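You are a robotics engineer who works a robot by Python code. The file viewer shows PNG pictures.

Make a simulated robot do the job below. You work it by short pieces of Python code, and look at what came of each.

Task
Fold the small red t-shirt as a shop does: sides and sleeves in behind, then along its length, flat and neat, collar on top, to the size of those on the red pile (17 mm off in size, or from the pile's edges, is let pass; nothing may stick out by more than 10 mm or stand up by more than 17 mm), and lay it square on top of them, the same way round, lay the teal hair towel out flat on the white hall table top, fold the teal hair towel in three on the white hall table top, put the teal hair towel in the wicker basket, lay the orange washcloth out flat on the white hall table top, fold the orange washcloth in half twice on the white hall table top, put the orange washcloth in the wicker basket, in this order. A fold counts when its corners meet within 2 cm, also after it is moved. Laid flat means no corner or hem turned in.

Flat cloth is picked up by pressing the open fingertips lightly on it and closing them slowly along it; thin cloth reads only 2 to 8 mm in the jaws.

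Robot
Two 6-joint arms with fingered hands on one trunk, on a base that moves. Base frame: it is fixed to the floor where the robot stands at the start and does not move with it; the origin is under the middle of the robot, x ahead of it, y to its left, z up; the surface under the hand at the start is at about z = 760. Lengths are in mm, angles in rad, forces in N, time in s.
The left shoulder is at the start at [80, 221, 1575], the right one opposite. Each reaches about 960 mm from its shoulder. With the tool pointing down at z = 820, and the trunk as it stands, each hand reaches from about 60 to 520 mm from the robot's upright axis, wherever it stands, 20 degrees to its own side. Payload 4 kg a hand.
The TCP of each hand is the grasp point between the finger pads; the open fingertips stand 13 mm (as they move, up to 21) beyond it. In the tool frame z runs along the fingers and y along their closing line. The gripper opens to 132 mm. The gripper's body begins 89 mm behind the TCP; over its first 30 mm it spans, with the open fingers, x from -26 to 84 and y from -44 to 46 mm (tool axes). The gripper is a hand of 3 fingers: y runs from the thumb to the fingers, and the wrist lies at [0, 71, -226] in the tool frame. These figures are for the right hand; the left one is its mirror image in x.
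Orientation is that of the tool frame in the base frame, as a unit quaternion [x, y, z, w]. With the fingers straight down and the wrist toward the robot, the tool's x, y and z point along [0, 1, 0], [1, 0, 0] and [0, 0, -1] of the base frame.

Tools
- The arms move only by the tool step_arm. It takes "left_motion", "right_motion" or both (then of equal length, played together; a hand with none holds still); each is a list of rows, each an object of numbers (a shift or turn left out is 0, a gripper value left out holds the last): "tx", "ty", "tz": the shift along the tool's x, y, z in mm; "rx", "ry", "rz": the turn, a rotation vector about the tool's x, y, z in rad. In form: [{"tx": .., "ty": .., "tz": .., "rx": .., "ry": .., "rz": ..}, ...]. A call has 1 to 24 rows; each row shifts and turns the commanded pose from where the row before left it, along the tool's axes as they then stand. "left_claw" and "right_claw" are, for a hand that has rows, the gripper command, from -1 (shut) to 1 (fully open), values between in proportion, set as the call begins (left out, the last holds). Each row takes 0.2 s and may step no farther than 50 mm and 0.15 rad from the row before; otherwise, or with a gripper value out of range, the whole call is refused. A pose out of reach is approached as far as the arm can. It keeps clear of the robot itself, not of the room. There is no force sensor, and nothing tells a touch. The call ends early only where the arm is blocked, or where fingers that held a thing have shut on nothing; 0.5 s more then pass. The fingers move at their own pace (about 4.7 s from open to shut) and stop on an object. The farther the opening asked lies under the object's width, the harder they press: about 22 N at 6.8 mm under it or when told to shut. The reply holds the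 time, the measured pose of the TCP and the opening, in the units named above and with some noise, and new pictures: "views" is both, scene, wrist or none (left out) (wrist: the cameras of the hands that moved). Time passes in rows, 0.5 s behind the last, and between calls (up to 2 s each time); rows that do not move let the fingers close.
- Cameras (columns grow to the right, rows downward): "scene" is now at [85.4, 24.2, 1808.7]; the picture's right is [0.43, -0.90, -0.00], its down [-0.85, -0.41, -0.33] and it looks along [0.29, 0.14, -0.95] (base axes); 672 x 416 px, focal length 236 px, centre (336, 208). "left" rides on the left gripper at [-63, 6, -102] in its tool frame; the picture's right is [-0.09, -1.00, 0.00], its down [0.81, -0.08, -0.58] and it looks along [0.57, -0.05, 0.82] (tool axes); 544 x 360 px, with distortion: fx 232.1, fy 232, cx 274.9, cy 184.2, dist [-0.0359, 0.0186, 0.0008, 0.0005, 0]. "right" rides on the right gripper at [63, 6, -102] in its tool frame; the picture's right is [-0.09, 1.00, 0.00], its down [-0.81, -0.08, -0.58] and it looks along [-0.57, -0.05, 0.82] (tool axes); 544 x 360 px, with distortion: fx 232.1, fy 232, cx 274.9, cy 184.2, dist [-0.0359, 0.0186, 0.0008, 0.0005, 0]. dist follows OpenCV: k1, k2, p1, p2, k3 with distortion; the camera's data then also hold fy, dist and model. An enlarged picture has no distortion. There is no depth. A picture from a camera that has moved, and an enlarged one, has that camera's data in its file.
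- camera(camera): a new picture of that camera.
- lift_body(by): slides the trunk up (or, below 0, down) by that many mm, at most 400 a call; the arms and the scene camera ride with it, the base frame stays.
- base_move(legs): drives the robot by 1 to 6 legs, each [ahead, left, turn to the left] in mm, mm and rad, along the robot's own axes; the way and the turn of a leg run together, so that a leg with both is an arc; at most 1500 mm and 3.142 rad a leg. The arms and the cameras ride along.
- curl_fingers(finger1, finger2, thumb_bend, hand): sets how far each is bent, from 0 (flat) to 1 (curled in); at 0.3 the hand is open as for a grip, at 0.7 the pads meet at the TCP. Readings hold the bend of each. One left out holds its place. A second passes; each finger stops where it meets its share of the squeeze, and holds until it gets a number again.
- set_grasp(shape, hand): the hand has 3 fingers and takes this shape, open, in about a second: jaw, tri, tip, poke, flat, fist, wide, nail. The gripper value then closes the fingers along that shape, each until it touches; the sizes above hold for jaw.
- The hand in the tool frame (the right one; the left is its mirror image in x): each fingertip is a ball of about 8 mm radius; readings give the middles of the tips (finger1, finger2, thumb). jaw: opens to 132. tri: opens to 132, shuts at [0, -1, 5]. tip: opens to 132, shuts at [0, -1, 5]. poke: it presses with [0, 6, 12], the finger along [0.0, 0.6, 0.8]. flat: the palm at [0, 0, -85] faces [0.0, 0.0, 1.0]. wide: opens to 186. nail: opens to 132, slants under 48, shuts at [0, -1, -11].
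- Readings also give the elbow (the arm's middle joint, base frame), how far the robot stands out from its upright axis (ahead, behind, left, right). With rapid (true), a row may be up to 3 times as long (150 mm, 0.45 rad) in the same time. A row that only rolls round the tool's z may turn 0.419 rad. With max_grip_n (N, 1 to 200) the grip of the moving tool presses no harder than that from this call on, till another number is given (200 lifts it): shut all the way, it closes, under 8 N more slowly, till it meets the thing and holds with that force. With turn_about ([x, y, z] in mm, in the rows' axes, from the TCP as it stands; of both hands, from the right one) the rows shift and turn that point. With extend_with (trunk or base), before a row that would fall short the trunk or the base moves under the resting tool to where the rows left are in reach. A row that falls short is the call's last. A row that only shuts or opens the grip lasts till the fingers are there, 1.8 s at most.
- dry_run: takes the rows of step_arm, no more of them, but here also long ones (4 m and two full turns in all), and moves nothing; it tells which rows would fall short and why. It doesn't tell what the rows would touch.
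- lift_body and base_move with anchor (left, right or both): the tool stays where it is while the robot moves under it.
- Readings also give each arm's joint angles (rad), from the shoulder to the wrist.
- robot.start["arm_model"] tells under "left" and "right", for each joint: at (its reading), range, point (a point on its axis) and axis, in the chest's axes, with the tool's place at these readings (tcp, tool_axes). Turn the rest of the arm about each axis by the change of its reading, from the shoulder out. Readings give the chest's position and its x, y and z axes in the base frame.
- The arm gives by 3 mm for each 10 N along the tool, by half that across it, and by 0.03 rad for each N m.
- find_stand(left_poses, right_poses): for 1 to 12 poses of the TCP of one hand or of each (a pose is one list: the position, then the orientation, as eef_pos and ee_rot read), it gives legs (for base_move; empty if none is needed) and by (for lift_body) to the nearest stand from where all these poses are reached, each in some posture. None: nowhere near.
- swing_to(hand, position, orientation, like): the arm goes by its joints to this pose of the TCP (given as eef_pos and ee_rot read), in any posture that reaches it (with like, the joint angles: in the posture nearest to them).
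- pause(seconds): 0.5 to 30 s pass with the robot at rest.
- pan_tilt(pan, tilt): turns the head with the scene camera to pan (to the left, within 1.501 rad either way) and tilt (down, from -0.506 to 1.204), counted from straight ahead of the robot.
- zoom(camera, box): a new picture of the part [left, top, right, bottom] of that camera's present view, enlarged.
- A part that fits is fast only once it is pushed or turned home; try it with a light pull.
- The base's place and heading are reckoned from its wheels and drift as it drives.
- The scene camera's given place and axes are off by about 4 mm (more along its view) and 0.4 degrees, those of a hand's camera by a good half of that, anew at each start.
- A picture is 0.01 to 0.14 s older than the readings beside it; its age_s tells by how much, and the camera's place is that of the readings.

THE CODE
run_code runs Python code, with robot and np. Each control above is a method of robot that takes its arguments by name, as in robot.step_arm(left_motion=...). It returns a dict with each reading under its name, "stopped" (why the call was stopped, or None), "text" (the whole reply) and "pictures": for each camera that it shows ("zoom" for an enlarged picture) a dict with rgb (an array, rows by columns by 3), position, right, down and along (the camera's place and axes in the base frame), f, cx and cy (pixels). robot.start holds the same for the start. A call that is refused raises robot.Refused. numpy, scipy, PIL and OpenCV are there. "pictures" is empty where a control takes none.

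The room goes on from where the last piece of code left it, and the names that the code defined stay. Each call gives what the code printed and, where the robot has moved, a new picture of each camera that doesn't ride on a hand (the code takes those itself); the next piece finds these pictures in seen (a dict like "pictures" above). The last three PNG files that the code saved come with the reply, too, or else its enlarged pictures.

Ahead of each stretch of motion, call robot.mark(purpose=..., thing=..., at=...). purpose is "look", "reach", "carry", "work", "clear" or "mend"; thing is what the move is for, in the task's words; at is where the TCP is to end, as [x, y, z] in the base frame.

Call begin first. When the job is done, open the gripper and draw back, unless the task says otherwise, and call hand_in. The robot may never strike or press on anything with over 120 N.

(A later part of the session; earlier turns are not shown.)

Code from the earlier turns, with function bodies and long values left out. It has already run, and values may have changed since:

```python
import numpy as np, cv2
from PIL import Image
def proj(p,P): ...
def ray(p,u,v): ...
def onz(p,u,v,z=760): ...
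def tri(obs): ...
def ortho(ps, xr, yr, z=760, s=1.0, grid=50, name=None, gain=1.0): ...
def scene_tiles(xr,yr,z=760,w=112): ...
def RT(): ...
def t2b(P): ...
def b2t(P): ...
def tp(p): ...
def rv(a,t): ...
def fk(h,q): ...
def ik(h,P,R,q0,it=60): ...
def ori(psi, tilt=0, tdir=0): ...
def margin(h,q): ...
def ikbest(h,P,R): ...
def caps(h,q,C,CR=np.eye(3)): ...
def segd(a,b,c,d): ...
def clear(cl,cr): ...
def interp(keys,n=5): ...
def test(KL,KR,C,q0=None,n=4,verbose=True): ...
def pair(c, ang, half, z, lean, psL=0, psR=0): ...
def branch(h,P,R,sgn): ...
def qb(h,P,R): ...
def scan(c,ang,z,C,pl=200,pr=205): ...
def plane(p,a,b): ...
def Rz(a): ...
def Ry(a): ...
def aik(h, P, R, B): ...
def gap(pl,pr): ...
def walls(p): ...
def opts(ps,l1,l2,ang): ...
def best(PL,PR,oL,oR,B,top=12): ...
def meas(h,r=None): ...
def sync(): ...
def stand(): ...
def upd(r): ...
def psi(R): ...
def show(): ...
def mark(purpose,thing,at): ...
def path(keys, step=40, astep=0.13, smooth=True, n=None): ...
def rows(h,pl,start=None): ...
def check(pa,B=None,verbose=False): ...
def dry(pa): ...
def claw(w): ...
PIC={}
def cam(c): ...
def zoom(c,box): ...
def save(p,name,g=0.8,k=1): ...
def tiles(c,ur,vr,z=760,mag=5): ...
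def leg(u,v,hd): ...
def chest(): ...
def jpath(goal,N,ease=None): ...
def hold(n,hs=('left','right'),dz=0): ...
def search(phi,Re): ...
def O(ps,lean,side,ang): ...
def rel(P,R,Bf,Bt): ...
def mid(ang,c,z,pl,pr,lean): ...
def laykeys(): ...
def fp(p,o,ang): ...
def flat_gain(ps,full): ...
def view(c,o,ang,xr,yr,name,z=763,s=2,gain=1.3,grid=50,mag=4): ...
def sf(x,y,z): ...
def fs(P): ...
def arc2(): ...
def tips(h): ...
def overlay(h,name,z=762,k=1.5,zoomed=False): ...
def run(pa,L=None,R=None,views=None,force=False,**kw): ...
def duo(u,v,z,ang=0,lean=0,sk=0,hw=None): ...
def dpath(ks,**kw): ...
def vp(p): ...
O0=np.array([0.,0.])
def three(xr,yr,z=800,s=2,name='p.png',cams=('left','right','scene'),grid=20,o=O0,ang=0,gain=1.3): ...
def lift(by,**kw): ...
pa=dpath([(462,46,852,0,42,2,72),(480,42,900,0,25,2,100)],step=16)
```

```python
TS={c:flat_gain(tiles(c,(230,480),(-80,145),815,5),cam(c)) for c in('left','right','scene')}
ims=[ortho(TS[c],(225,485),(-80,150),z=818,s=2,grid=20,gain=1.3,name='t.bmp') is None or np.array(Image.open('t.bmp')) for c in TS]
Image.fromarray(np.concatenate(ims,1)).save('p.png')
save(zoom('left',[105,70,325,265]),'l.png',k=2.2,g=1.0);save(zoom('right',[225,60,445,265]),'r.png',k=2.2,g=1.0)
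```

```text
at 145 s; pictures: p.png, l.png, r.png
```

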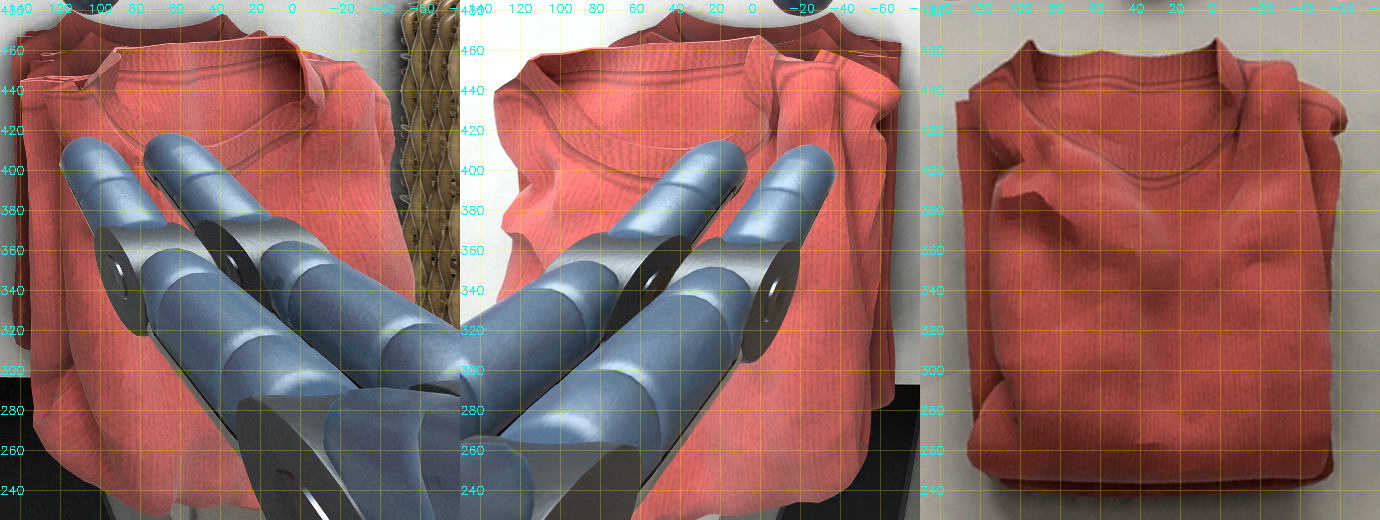

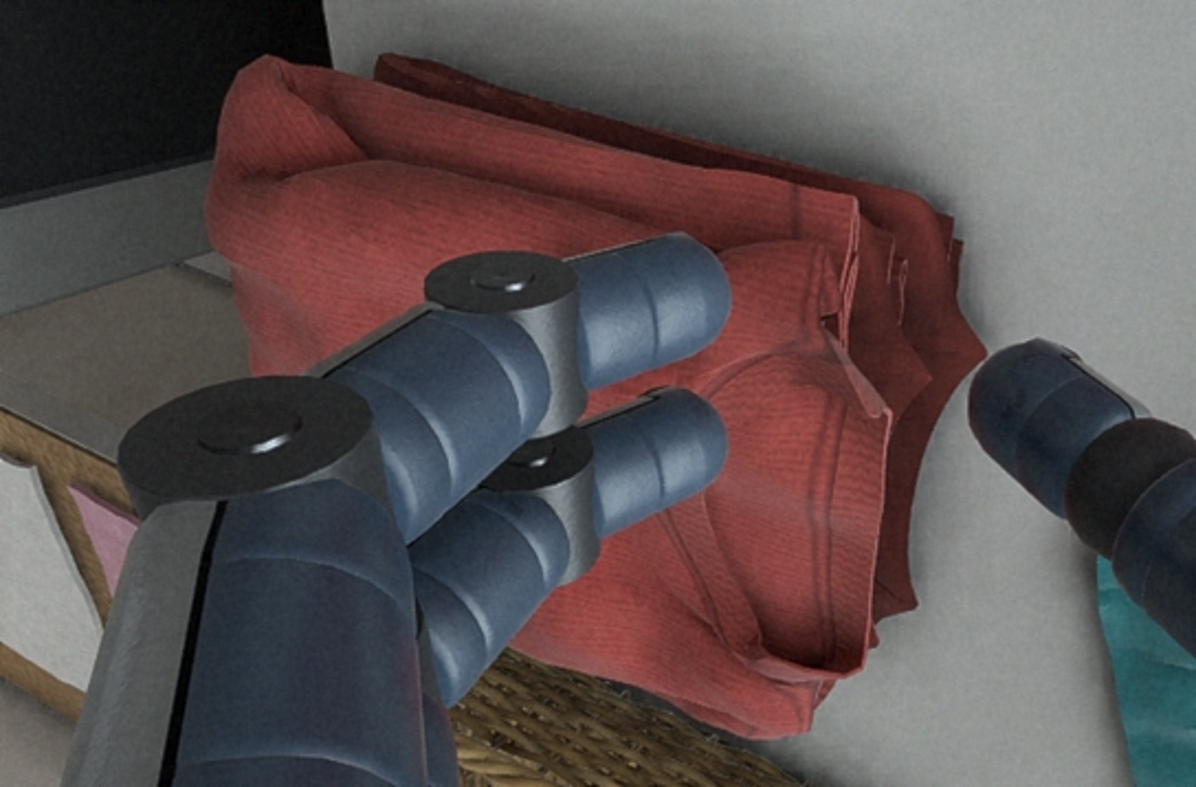

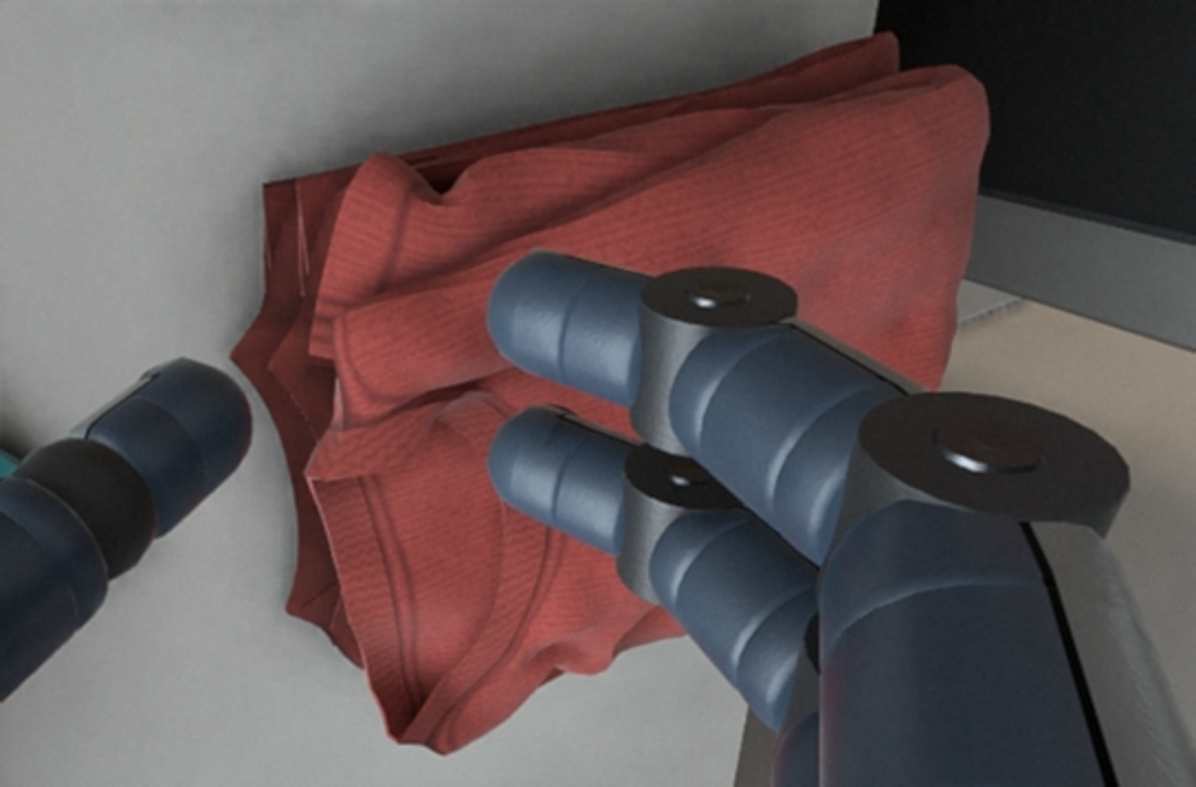

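```python
mark('work','small red t-shirt',[358,100,820])
RL=ori(186);RR=ori(176)
pa=path({'left':[([420,115,885],ori(185,10,0)),([362,94,862],RL),([358,96,835],RL),([358,101,821],RL)],'right':[([440,-45,885],ori(177,10,0)),([404,-27,858],RR),([400,-25,832],RR),([400,-30,819],RR)]},step=14);check(pa)
run(pa,L=50,R=44,views='wrist');show()
save(PIC['left'],'l.png',k=1.7);save(PIC['right'],'r.png',k=1.7)
```

```text
rows 13 margin L 0.21@0 R 0.19@0 gap 16@10 wall 286@10 jump 0.08 0.06
left [357.9 100.9 821.3] err [-0.1 -0.1  0.3] psi 186 rot err 0.004 w 50.7 tips [[-12.8, 33.1, 5.1], [11.8, 32.7, 5.3], [-0.1, -34.4, 4.3]] [0.55, 0.55, 0.55]
right [399.2 -29.2 818.7] err [-0.8  0.8 -0.3] psi 176 rot err 0.005 w 43.7 tips [[12.4, 30.7, 6.3], [-12.7, 29.3, 4.7], [0.0, -30.5, 3.9]] [0.57, 0.57, 0.57]
stand [  -1.9   43.7   -0.3 1492.4] t 147.7
at 148 s; pictures: scene, l.png, r.png
```

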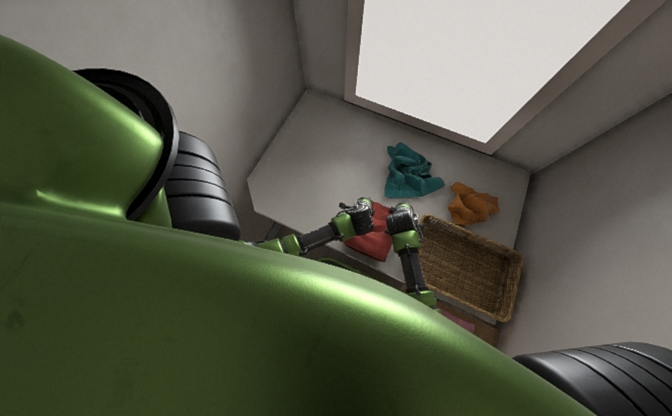

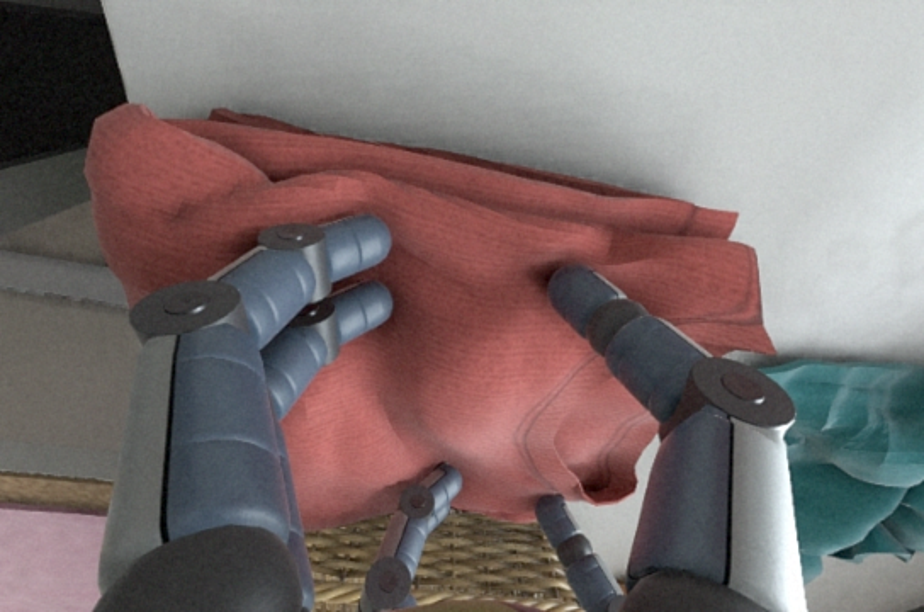

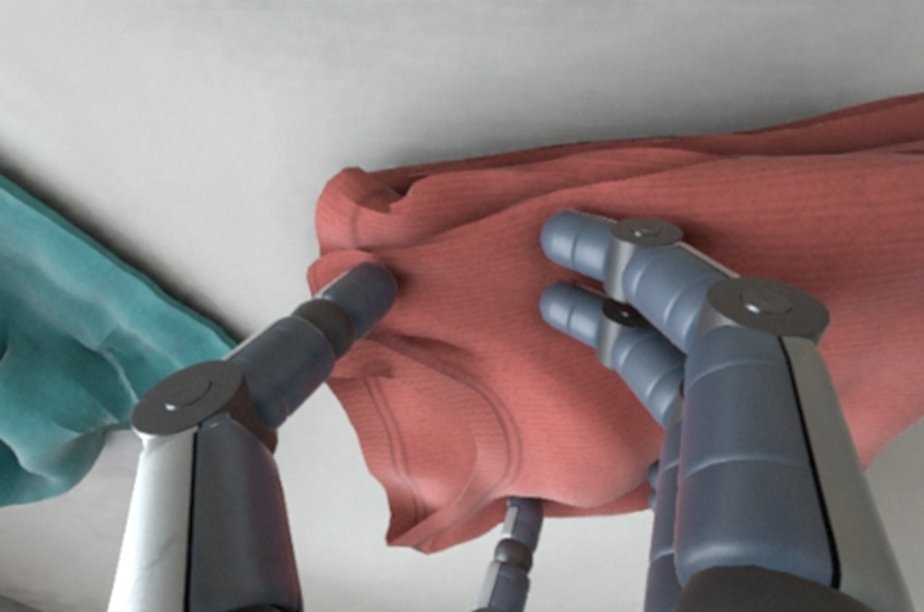

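```python
pa=path({'left':[([358,106,816],RL),([358,107,812],RL)],'right':[([400,-36,813],RR),([400,-37,809],RR)]},step=4)
run(pa,views='wrist');show()
save(PIC['left'],'l.png',k=1.7);save(PIC['right'],'r.png',k=1.7)
```

```text
left [357.9 106.5 812.8] err [-0.1 -0.5  0.8] psi 186 rot err 0.003 w 49.6 tips [[-12.7, 33.5, 6.0], [11.2, 33.1, 6.0], [-0.1, -34.4, 4.3]] [0.55, 0.55, 0.55]
right [399.3 -36.4 809.2] err [-0.7  0.6  0.2] psi 176 rot err 0.005 w 44.5 tips [[12.1, 30.2, 5.5], [-12.7, 29.3, 4.7], [0.0, -30.5, 3.9]] [0.57, 0.56, 0.57]
stand [  -1.9   43.7   -0.3 1492.4] t 150.3
at 150 s; pictures: scene, l.png, r.png
```

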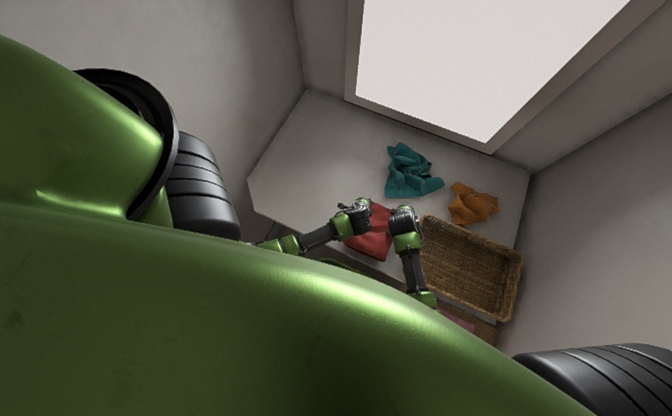

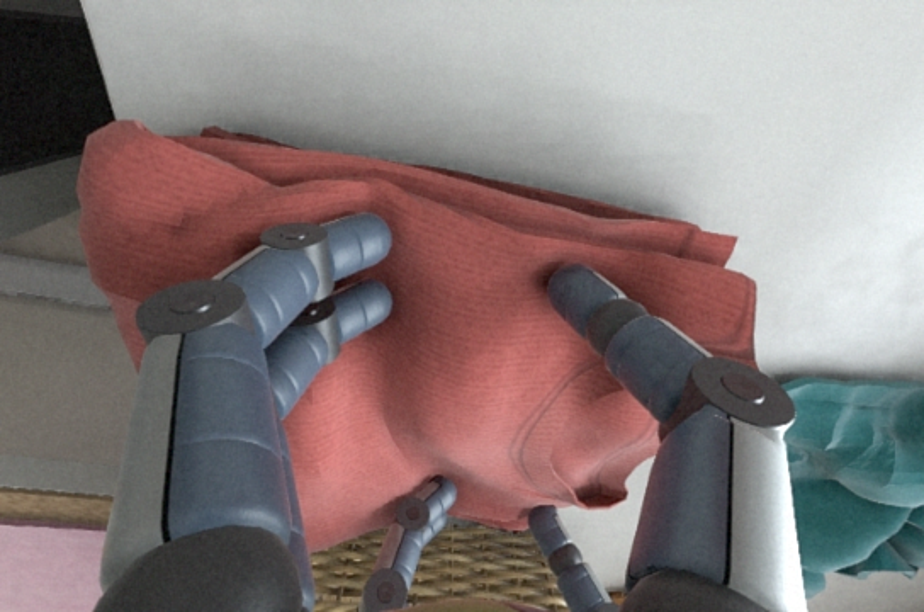

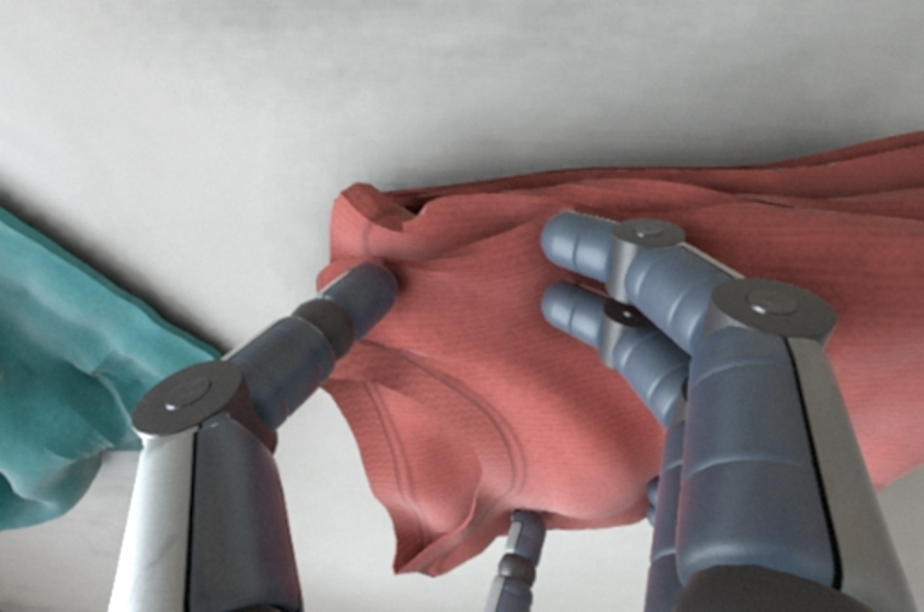

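```python
run(path({'left':[([358,108,808.5],RL)],'right':[([400,-38,805],RR)]},n=2));show()
pa=path({'left':[([358,108,835],RL),([362,150,885],ori(186,12,90))],'right':[([400,-38,835],RR),([395,-70,890],ori(176,12,-90))]},step=16);check(pa)
run(pa,views='wrist');show()
def look(z=815,xr=(225,485),yr=(-85,150)):
    three(xr,yr,z=z,s=2,gain=1.25)
    view('scene',O0,0,(215,490),(-90,155),'s.png',z=z,s=3.6,grid=20,gain=1.6,mag=6)
look()
```

```text
left [358.2 107.6 809.1] err [ 0.2 -0.4  0.6] psi 186 rot err 0.003 w 49.8 tips [[-11.6, 33.2, 4.6], [11.5, 32.8, 4.8], [-0.8, -33.8, 5.2]] [0.55, 0.55, 0.56]
right [399.2 -37.4 805.6] err [-0.8  0.6  0.6] psi 176 rot err 0.005 w 43.7 tips [[12.1, 30.2, 5.5], [-12.7, 29.3, 4.7], [0.0, -30.5, 3.9]] [0.57, 0.57, 0.57]
stand [  -1.9   43.7   -0.3 1492.4] t 151.4
rows 6 margin L 0.43@5 R 0.29@5 gap 40@0 wall 279@3 jump 0.14 0.11
left [362.1 149.8 885.2] err [ 0.1 -0.2  0.2] psi 186 rot err 0.002 w 49.8 tips [[-12.3, 33.1, 5.8], [11.1, 32.7, 5.4], [-0.2, -33.6, 4.3]] [0.55, 0.55, 0.55]
right [393.8 -69.2 889.5] err [-1.2  0.8 -0.5] psi 176 rot err 0.007 w 44.5 tips [[12.1, 30.2, 5.5], [-12.7, 29.3, 4.7], [0.0, -30.5, 3.9]] [0.56, 0.57, 0.57]
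stand [  -1.9   43.7   -0.3 1492.3] t 154.0
at 154 s; pictures: scene, p.png, s.png
```

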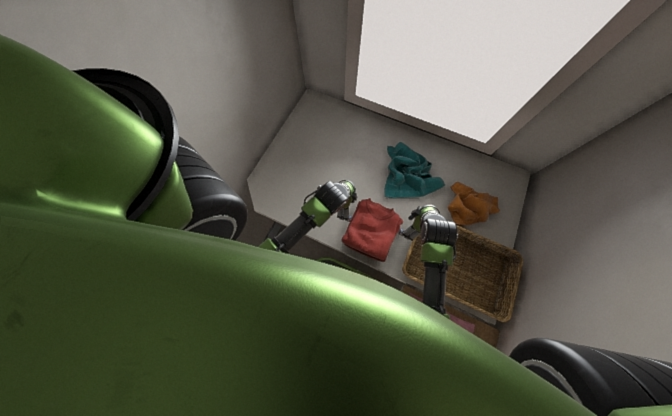

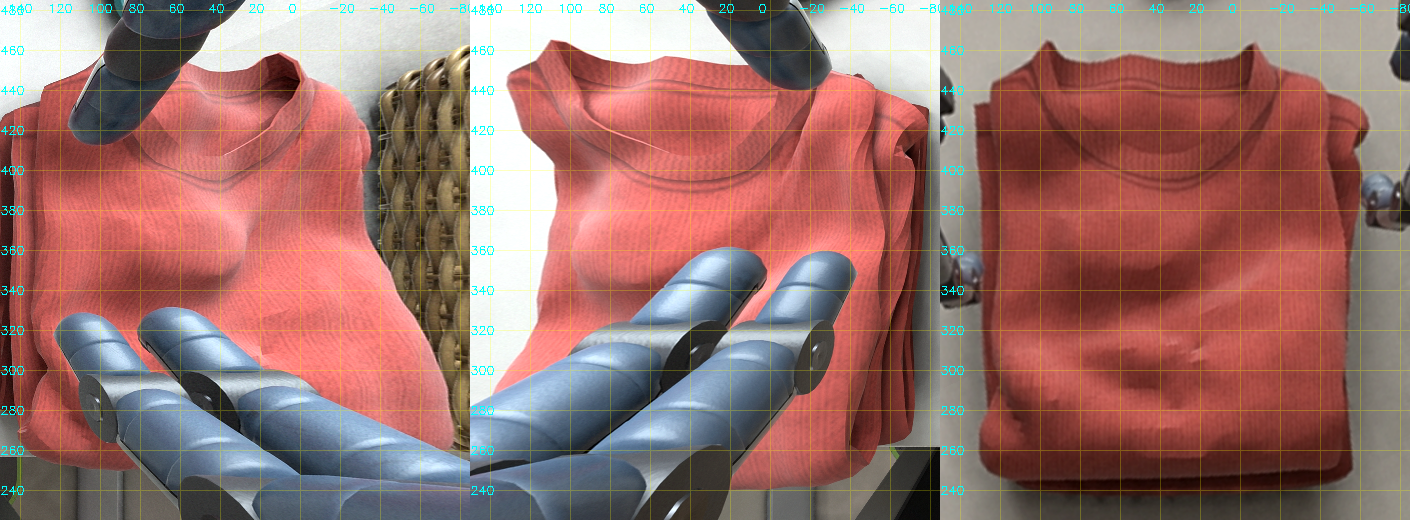

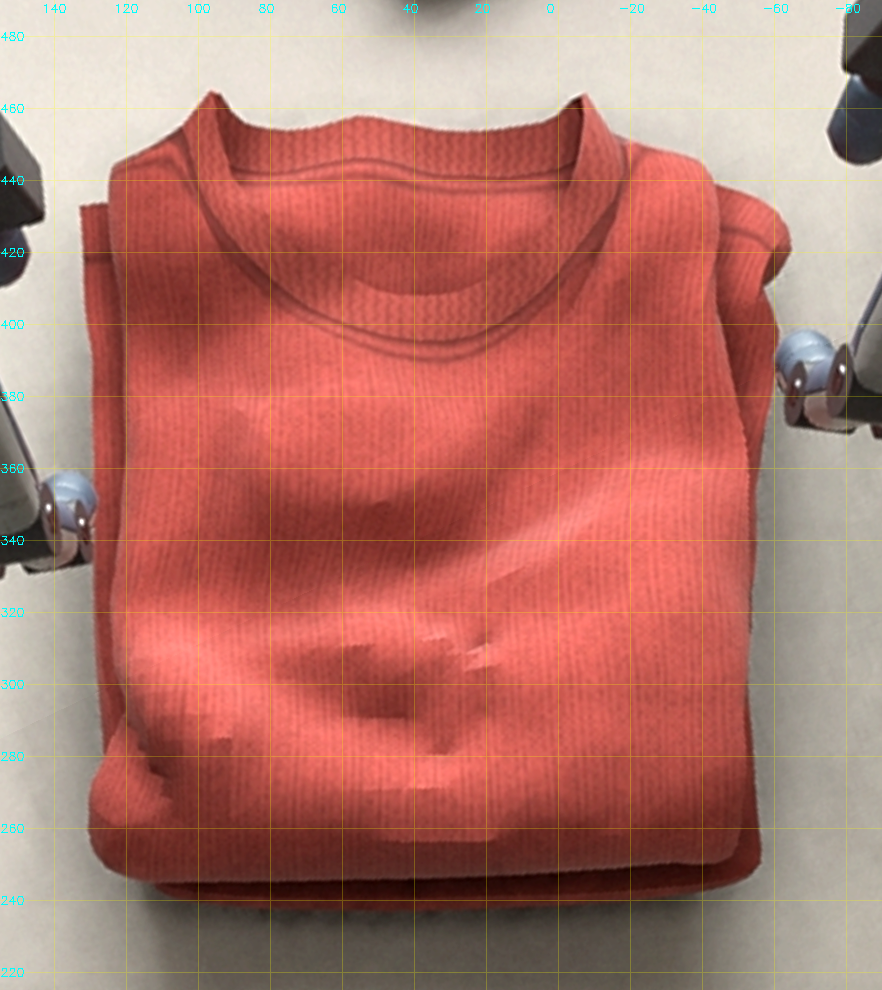

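```python
mark('work','small red t-shirt',[292,102,809])
RL=ori(182);RR=ori(178)
pa=path({'left':[([305,112,868],ori(183,3,90)),([292,102,840],RL),([292,102,809],RL)],'right':[([310,-35,870],ori(177,3,-90)),([292,-24,840],RR),([291,-26,807],RR)]},step=16);check(pa)
run(pa,L=22,R=22,views='wrist');show()
save(PIC['left'],'l.png',k=1.7);save(PIC['right'],'r.png',k=1.7)
```

```text
rows 11 margin L 0.50@0 R 0.36@0 gap 21@8 wall 237@7 jump 0.07 0.08
left [291.3 101.9 809.3] err [-0.7 -0.1  0.3] psi 182 rot err 0.004 w 22.1 tips [[-11.9, 19.0, 4.9], [12.5, 18.5, 4.5], [-0.4, -19.8, 4.2]] [0.64, 0.64, 0.63]
right [289.6 -25.5 807.8] err [-1.4  0.5  0.8] psi 178 rot err 0.002 w 21.6 tips [[11.6, 18.8, 5.1], [-11.7, 18.8, 5.7], [0.2, -18.4, 4.0]] [0.63, 0.64, 0.63]
stand [  -1.9   43.7   -0.3 1492.4] t 156.9
at 157 s; pictures: scene, l.png, r.png
```

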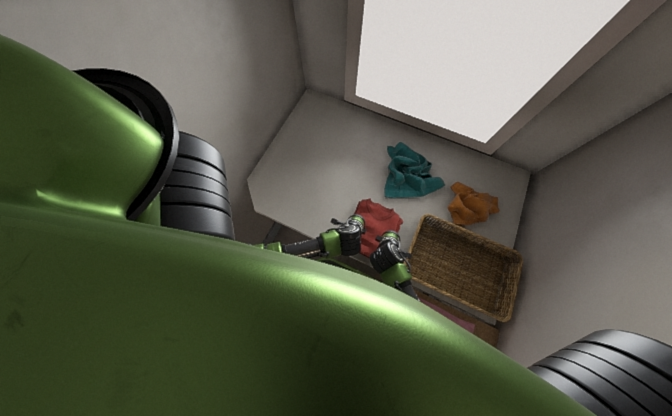

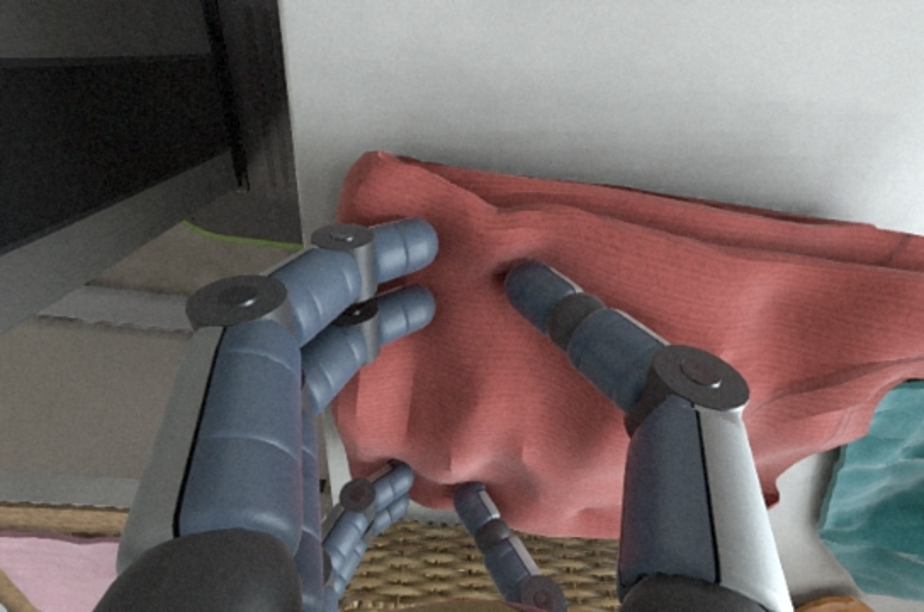

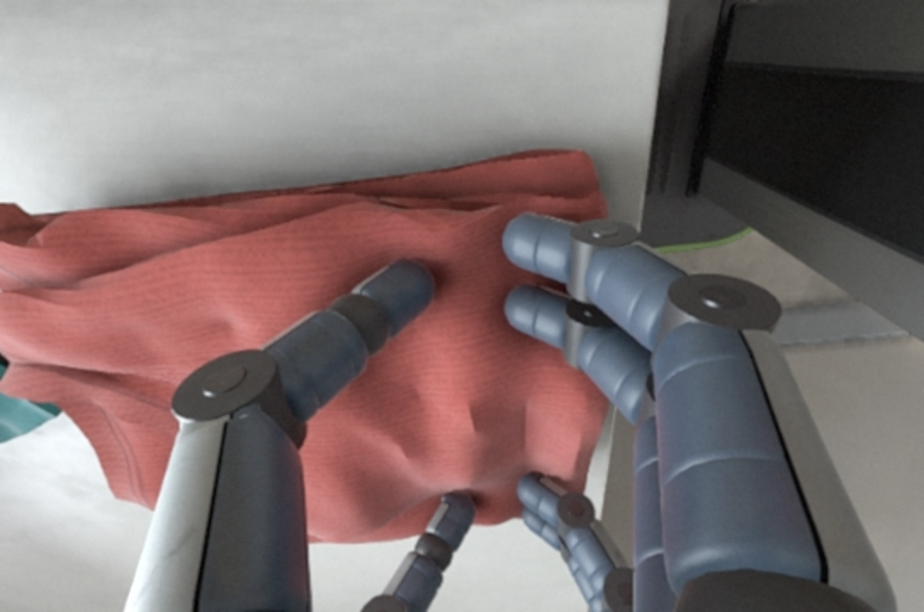

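```python
RL=ori(189);RR=ori(182)
pa=path({'left':[([294,100,842],ori(183)),([315,60,858],RL),([320,48,848],RL)],'right':[([293,-27,842],ori(178)),([380,-70,860],RR),([426,-86,835],RR)]},n=11);check(pa)
run(pa,L=80,R=10)
pa=path({'left':[([320,48,809],RL)],'right':[([427,-89,808],RR)]},step=12);check(pa)
run(pa,views='wrist');show()
save(PIC['left'],'l.png',k=1.7);overlay('right','r.png',795,k=1.7)
view('right',O0,0,(340,480),(-120,20),'z.png',z=800,s=5,grid=20,gain=1.1);print(tips('right'))
```

```text
rows 11 margin L 0.66@2 R 0.24@10 gap 20@2 wall 240@1 jump 0.04 0.12
STOPPED stopped in row 5 (right hand): the held thing left the tool; the commanded pose is now the measured one
t: 158.7
left_eef_pos: [285.4, 128.9, 852.3]
left_ee_rot: [0.788, -0.616, -0.001, 0.0]
left_gripper_width: 79.5
left_shape: jaw
left_bend: [0.46, 0.45, 0.46]
left_fingertips: [[-11.9, 47.7, 6.1], [11.3, 48.2, 5.0], [0.0, -49.9, 3.9]]
left_joint angles: [-0.885, -0.37, 0.0, 1.902, -0.62, -1.178, -2.018]
left_elbow: [-34.0, 341.0, 1129.0]
right_eef_pos: [321.1, 5.9, 852.9]
right_ee_rot: [0.754, -0.657, 0.0, 0.001]
right_gripper_width: 10.6
right_shape: jaw
right_bend: [0.67, 0.67, 0.67]
right_fingertips: [[11.9, 12.6, 5.2], [-12.2, 13.2, 5.7], [0.6, -14.1, 3.2]]
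right_joint angles: [-0.679, -0.428, 0.0, 1.944, -0.503, -1.002, -2.297]
right_elbow: [20.0, -252.0, 1136.0]
left joints allow a turn about the tool's z of: [0.698, -0.524]
right joints allow a turn about the tool's z of: [0.524, -0.349]
trunk travel left (down, up): [-745.0, 95.0]
robot x, y, heading: [-8.3, 42.9, 0.142]
stands out: [380.0, 290.0, 370.0, 370.0]
chest position: [-7.4, 43.8, 1492.3]
chest axes: [[0.9898, 0.1424, -0.0006], [-0.1424, 0.9898, 0.0001], [0.0006, 0.0, 1.0]]
head pan, tilt: [0.45, 1.236]
stopped in row 5 (right hand): the held thing left the tool; the commanded pose is now the measured one
rows 11 margin L 0.68@0 R 0.25@10 gap 22@0 wall 254@0 jump 0.02 0.05
left [320.   48.  810.1] err [-0.   0.   1.1] psi 189 rot err 0.003 w 80.4 tips [[-11.9, 47.7, 6.1], [11.3, 48.2, 5.0], [0.3, -48.5, 4.6]] [0.46, 0.45, 0.45]
right [427.2 -89.3 807.8] err [ 0.2 -0.3 -0.2] psi 182 rot err 0.004 w 10.6 tips [[11.9, 12.6, 5.2], [-12.2, 13.2, 5.7], [0.6, -14.1, 3.2]] [0.67, 0.67, 0.67]
stand [  -1.9   43.7   -0.3 1492.4] t 161.5
[[ 415.  -101.6  802.6]
 [ 413.6  -77.6  802.1]
 [ 441.3  -89.5  804.6]]
at 166 s; pictures: scene, l.png, r.png, z.png
```

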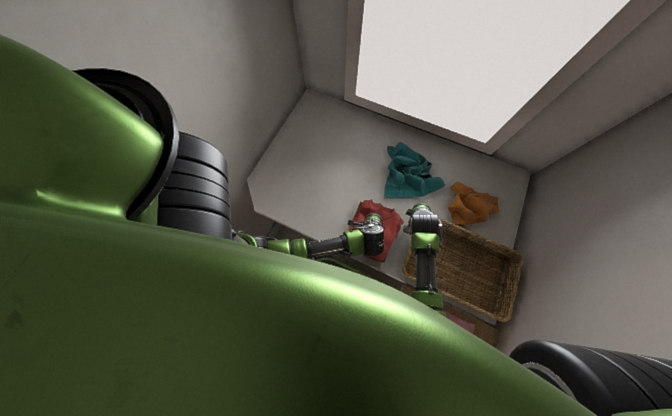

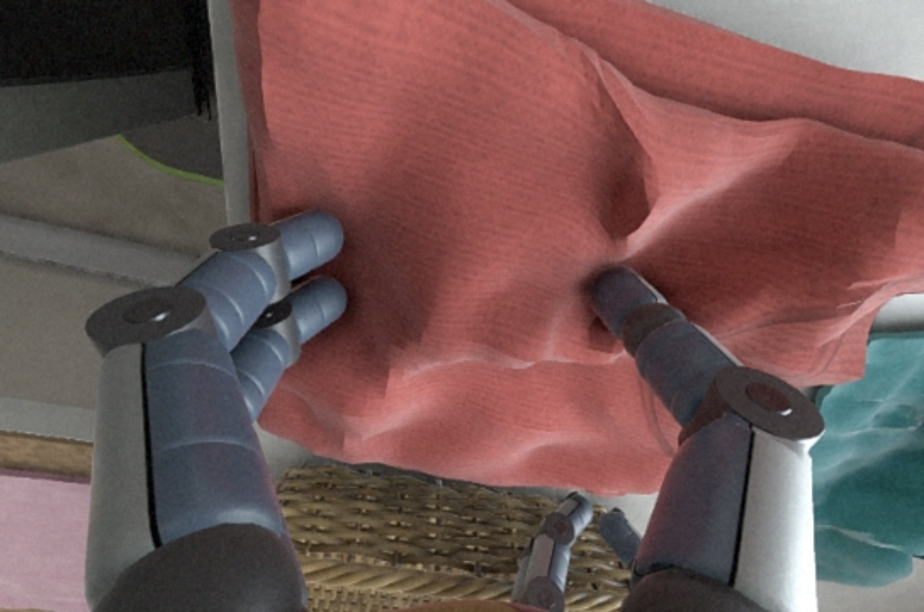

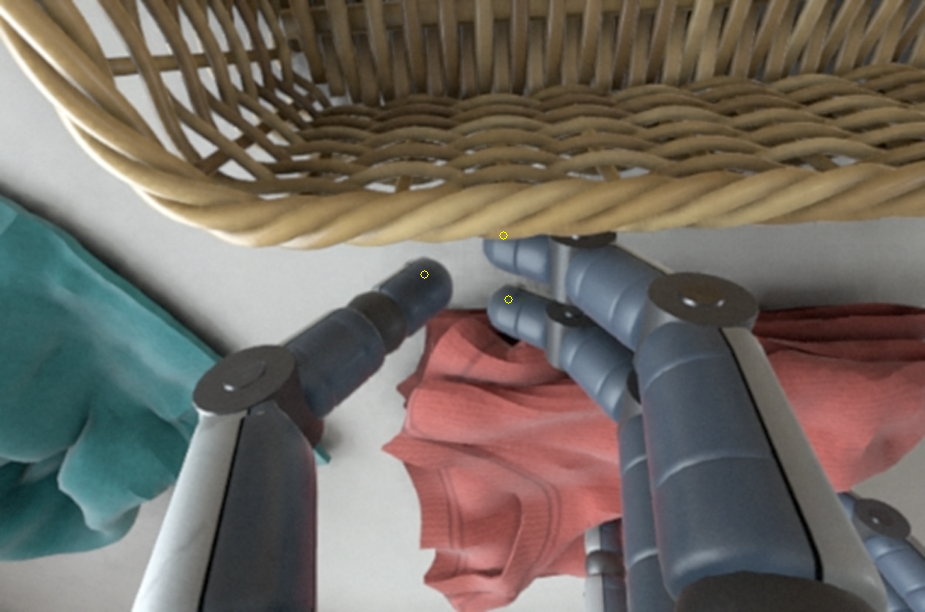

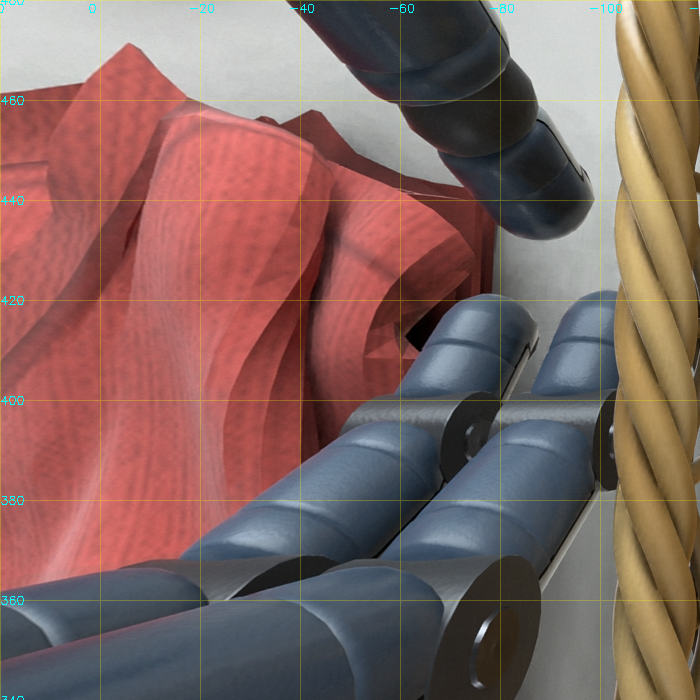

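```python
_run2=run
def run(pa,*a,**k):
    if not _run2(pa,*a,**k): show();raise RuntimeError('run ended short')
    return True
mark('work','small red t-shirt',[432,-70,804])
run(path({'right':[([432,-87,804],RR),([432,-70,804],RR)]},step=5,smooth=False),views='wrist');show()
overlay('right','r.png',795,k=1.7)
pa=path({'left':[([320,48,835],RL),([350,140,880],ori(186,12,90))],'right':[([432,-76,830],RR),([425,-75,885],ori(180,12,-90))]},step=18);check(pa)
run(pa,views='wrist');show();look(810)
```

```text
left [320.2  47.9 810. ] err [ 0.2 -0.1  1. ] psi 189 rot err 0.005 w 79.8 tips [[-12.4, 48.2, 5.1], [11.3, 48.2, 5.0], [-0.3, -49.2, 3.9]] [0.46, 0.45, 0.46]
right [432.2 -70.4 803.8] err [ 0.2 -0.4 -0.2] psi 182 rot err 0.005 w 10.6 tips [[11.9, 12.6, 5.2], [-12.2, 13.2, 5.7], [0.6, -14.1, 3.2]] [0.67, 0.67, 0.67]
stand [  -1.9   43.7   -0.3 1492.3] t 167.7
rows 8 margin L 0.51@7 R 0.13@7 gap 49@0 wall 263@5 jump 0.18 0.05
left [349.9 140.3 880.4] err [-0.1  0.3  0.4] psi 186 rot err 0.004 w 80.6 tips [[-12.4, 48.2, 5.1], [11.3, 48.2, 5.0], [-0.6, -50.6, 3.9]] [0.46, 0.45, 0.45]
right [424.7 -74.5 884.8] err [-0.3  0.5 -0.2] psi 180 rot err 0.005 w 10.6 tips [[11.9, 12.6, 5.2], [-12.2, 13.2, 5.7], [0.6, -14.1, 3.2]] [0.67, 0.67, 0.67]
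stand [  -1.9   43.7   -0.3 1492.3] t 171.0
at 171 s; pictures: scene, r.png, p.png, s.png
```

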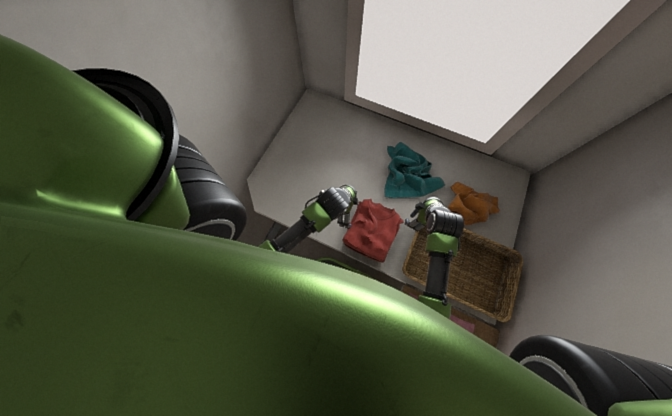

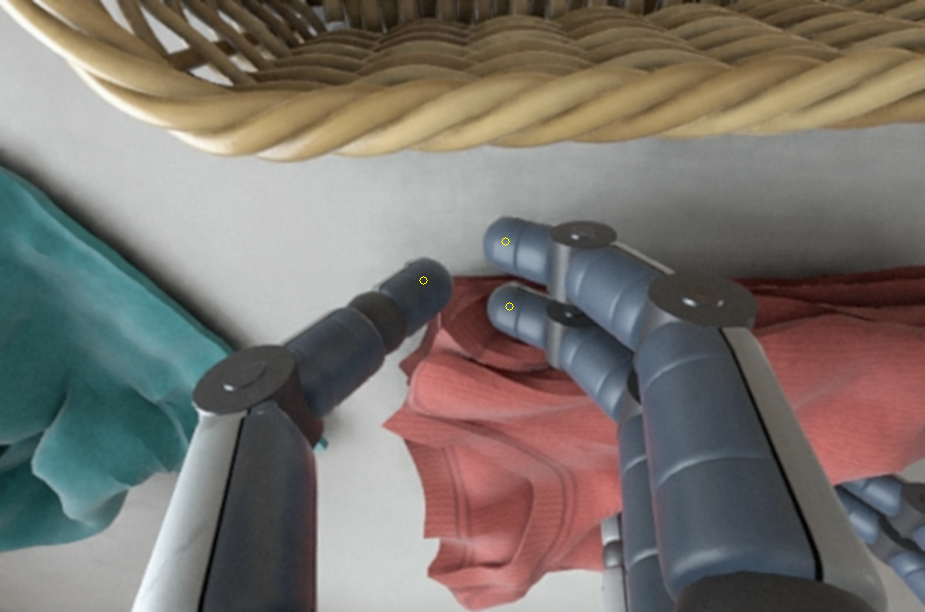

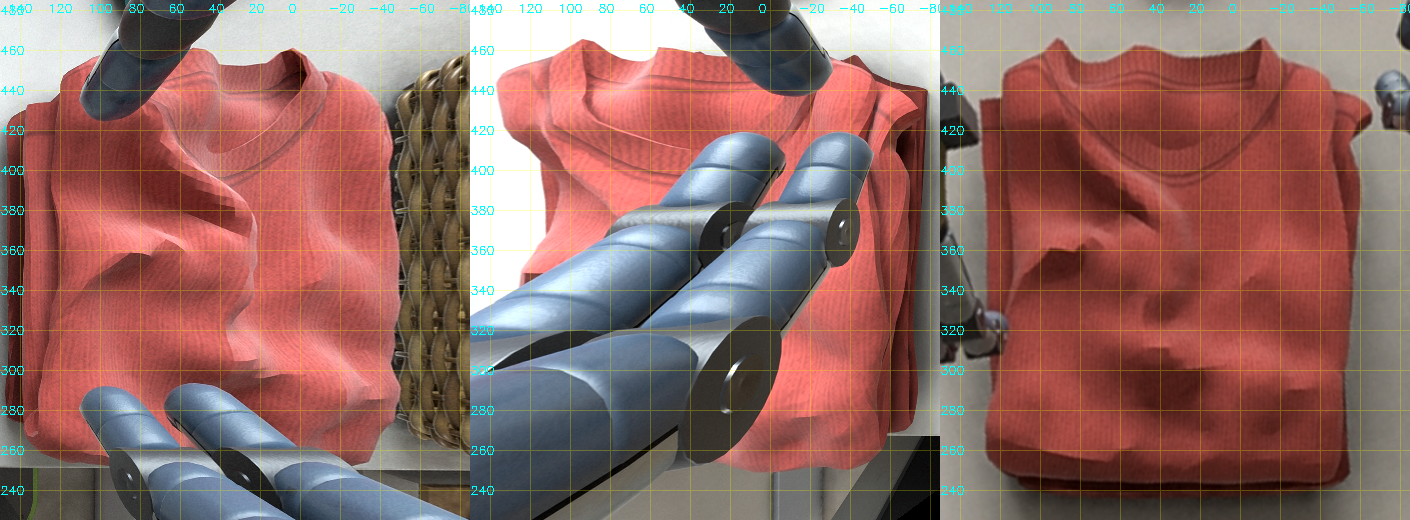

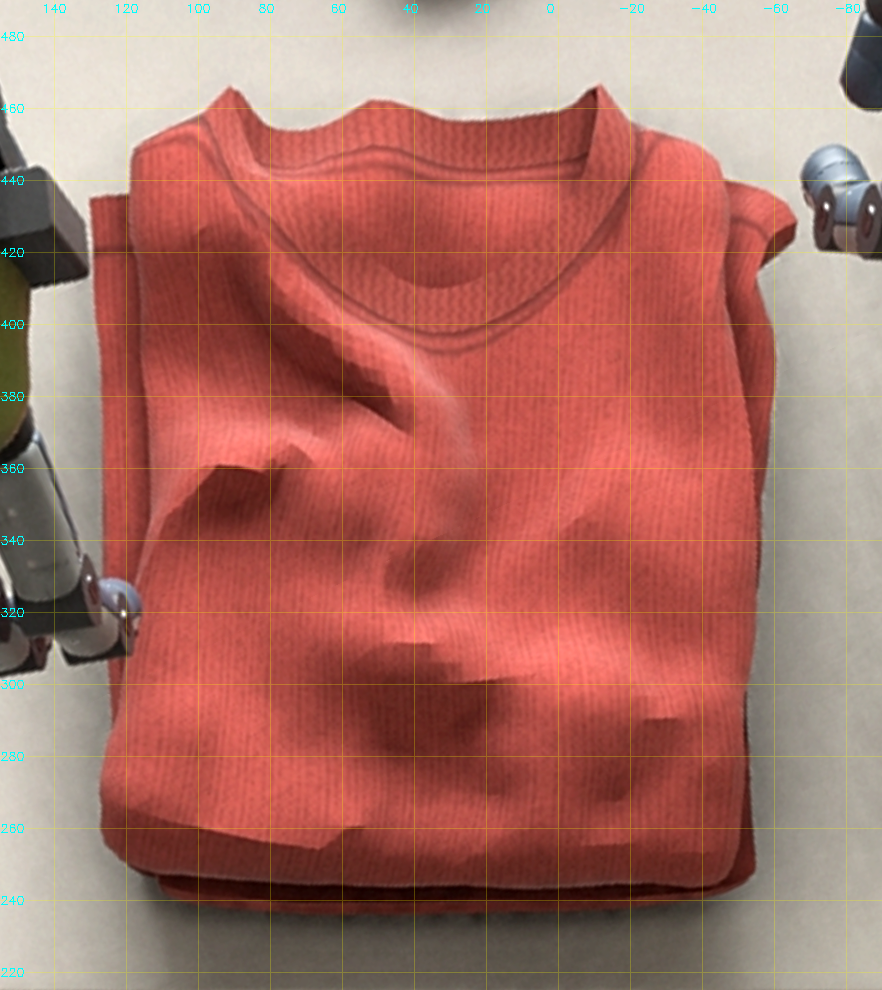

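```python
p=cam('right');x=proj(p,[420,-60,797]);print(x,p['position'])
save(zoom('right',[x[0]-55,x[1]-36,x[0]+55,x[1]+37]),'r.png',k=1.8,g=0.9)
save(p,'z.png',k=1.8)
```

```text
[280.1 110. ] [ 419.2 -157.8  970.2]
at 171 s; pictures: r.png, z.png
```

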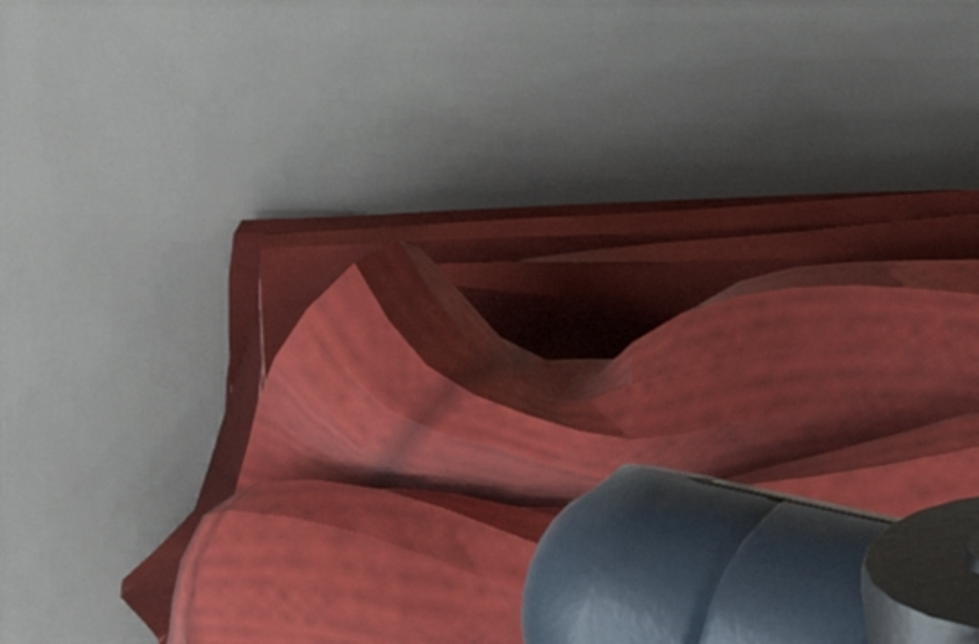

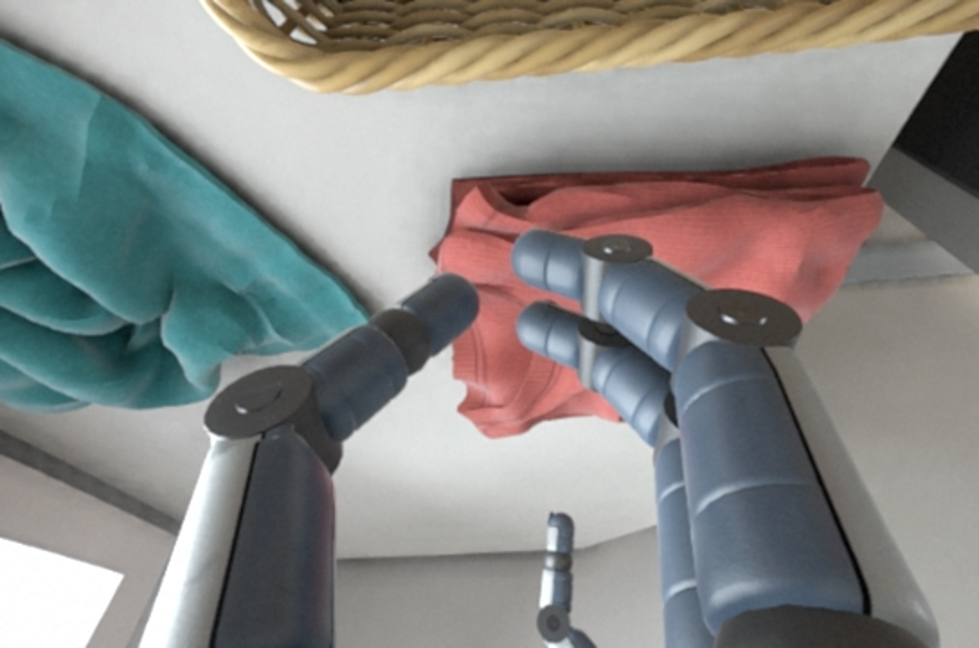

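```python
mark('mend','small red t-shirt',[445,-58,804])
RL=ori(186);RR=ori(180)
pa=path({'left':[([365,105,860],RL),([373,94,840],RL),([373,94,826],RL),([373,96,810],RL)],'right':[([420,-70,850],RR),([417,-68,832],RR),([417,-68,818],RR),([419,-66,803.5],RR)]},n=11);check(pa)
run(pa,L=40,views='wrist');show();overlay('right','r0.png',795,k=1.7)
run(path({'right':[([440,-56,803],RR)]},step=6),views='wrist');show();overlay('right','r.png',795,k=1.7)
run(path({'right':[([440,-58,822],RR),([425,-55,850],RR)]},step=14),views='wrist')
p=PIC['right'];x=proj(p,[420,-55,797]);save(zoom('right',[x[0]-80,x[1]-60,x[0]+80,x[1]+46]),'z.png',k=1.7,g=0.9)
view('scene',O0,0,(330,490),(-90,60),'s.png',z=800,s=4.5,grid=20,gain=1.6,mag=6);
```

```text
rows 11 margin L 0.56@0 R 0.16@0 gap 61@8 wall 276@1 jump 0.06 0.06
left [373.2  95.8 810.7] err [ 0.2 -0.2  0.7] psi 186 rot err 0.004 w 39.2 tips [[-12.0, 28.2, 4.6], [11.7, 27.6, 5.1], [-0.1, -29.1, 3.7]] [0.58, 0.58, 0.58]
right [419.1 -66.2 803. ] err [ 0.1 -0.2 -0.5] psi 180 rot err 0.004 w 10.6 tips [[11.9, 12.6, 5.2], [-12.2, 13.2, 5.7], [0.6, -14.1, 3.2]] [0.67, 0.67, 0.67]
stand [  -1.9   43.7   -0.3 1492.4] t 173.7
left [373.   96.  810.4] err [-0.   0.   0.4] psi 186 rot err 0.005 w 42.0 tips [[-12.0, 28.2, 4.6], [11.7, 27.6, 5.1], [0.6, -29.1, 3.4]] [0.58, 0.58, 0.57]
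right [439.9 -56.1 802.2] err [-0.1 -0.1 -0.8] psi 180 rot err 0.005 w 11.2 tips [[11.9, 12.6, 5.2], [-12.2, 13.2, 5.7], [0.6, -14.1, 3.2]] [0.67, 0.67, 0.67]
stand [  -1.9   43.7   -0.3 1492.3] t 175.0
at 178 s; pictures: scene, r.png, z.png, s.png
```

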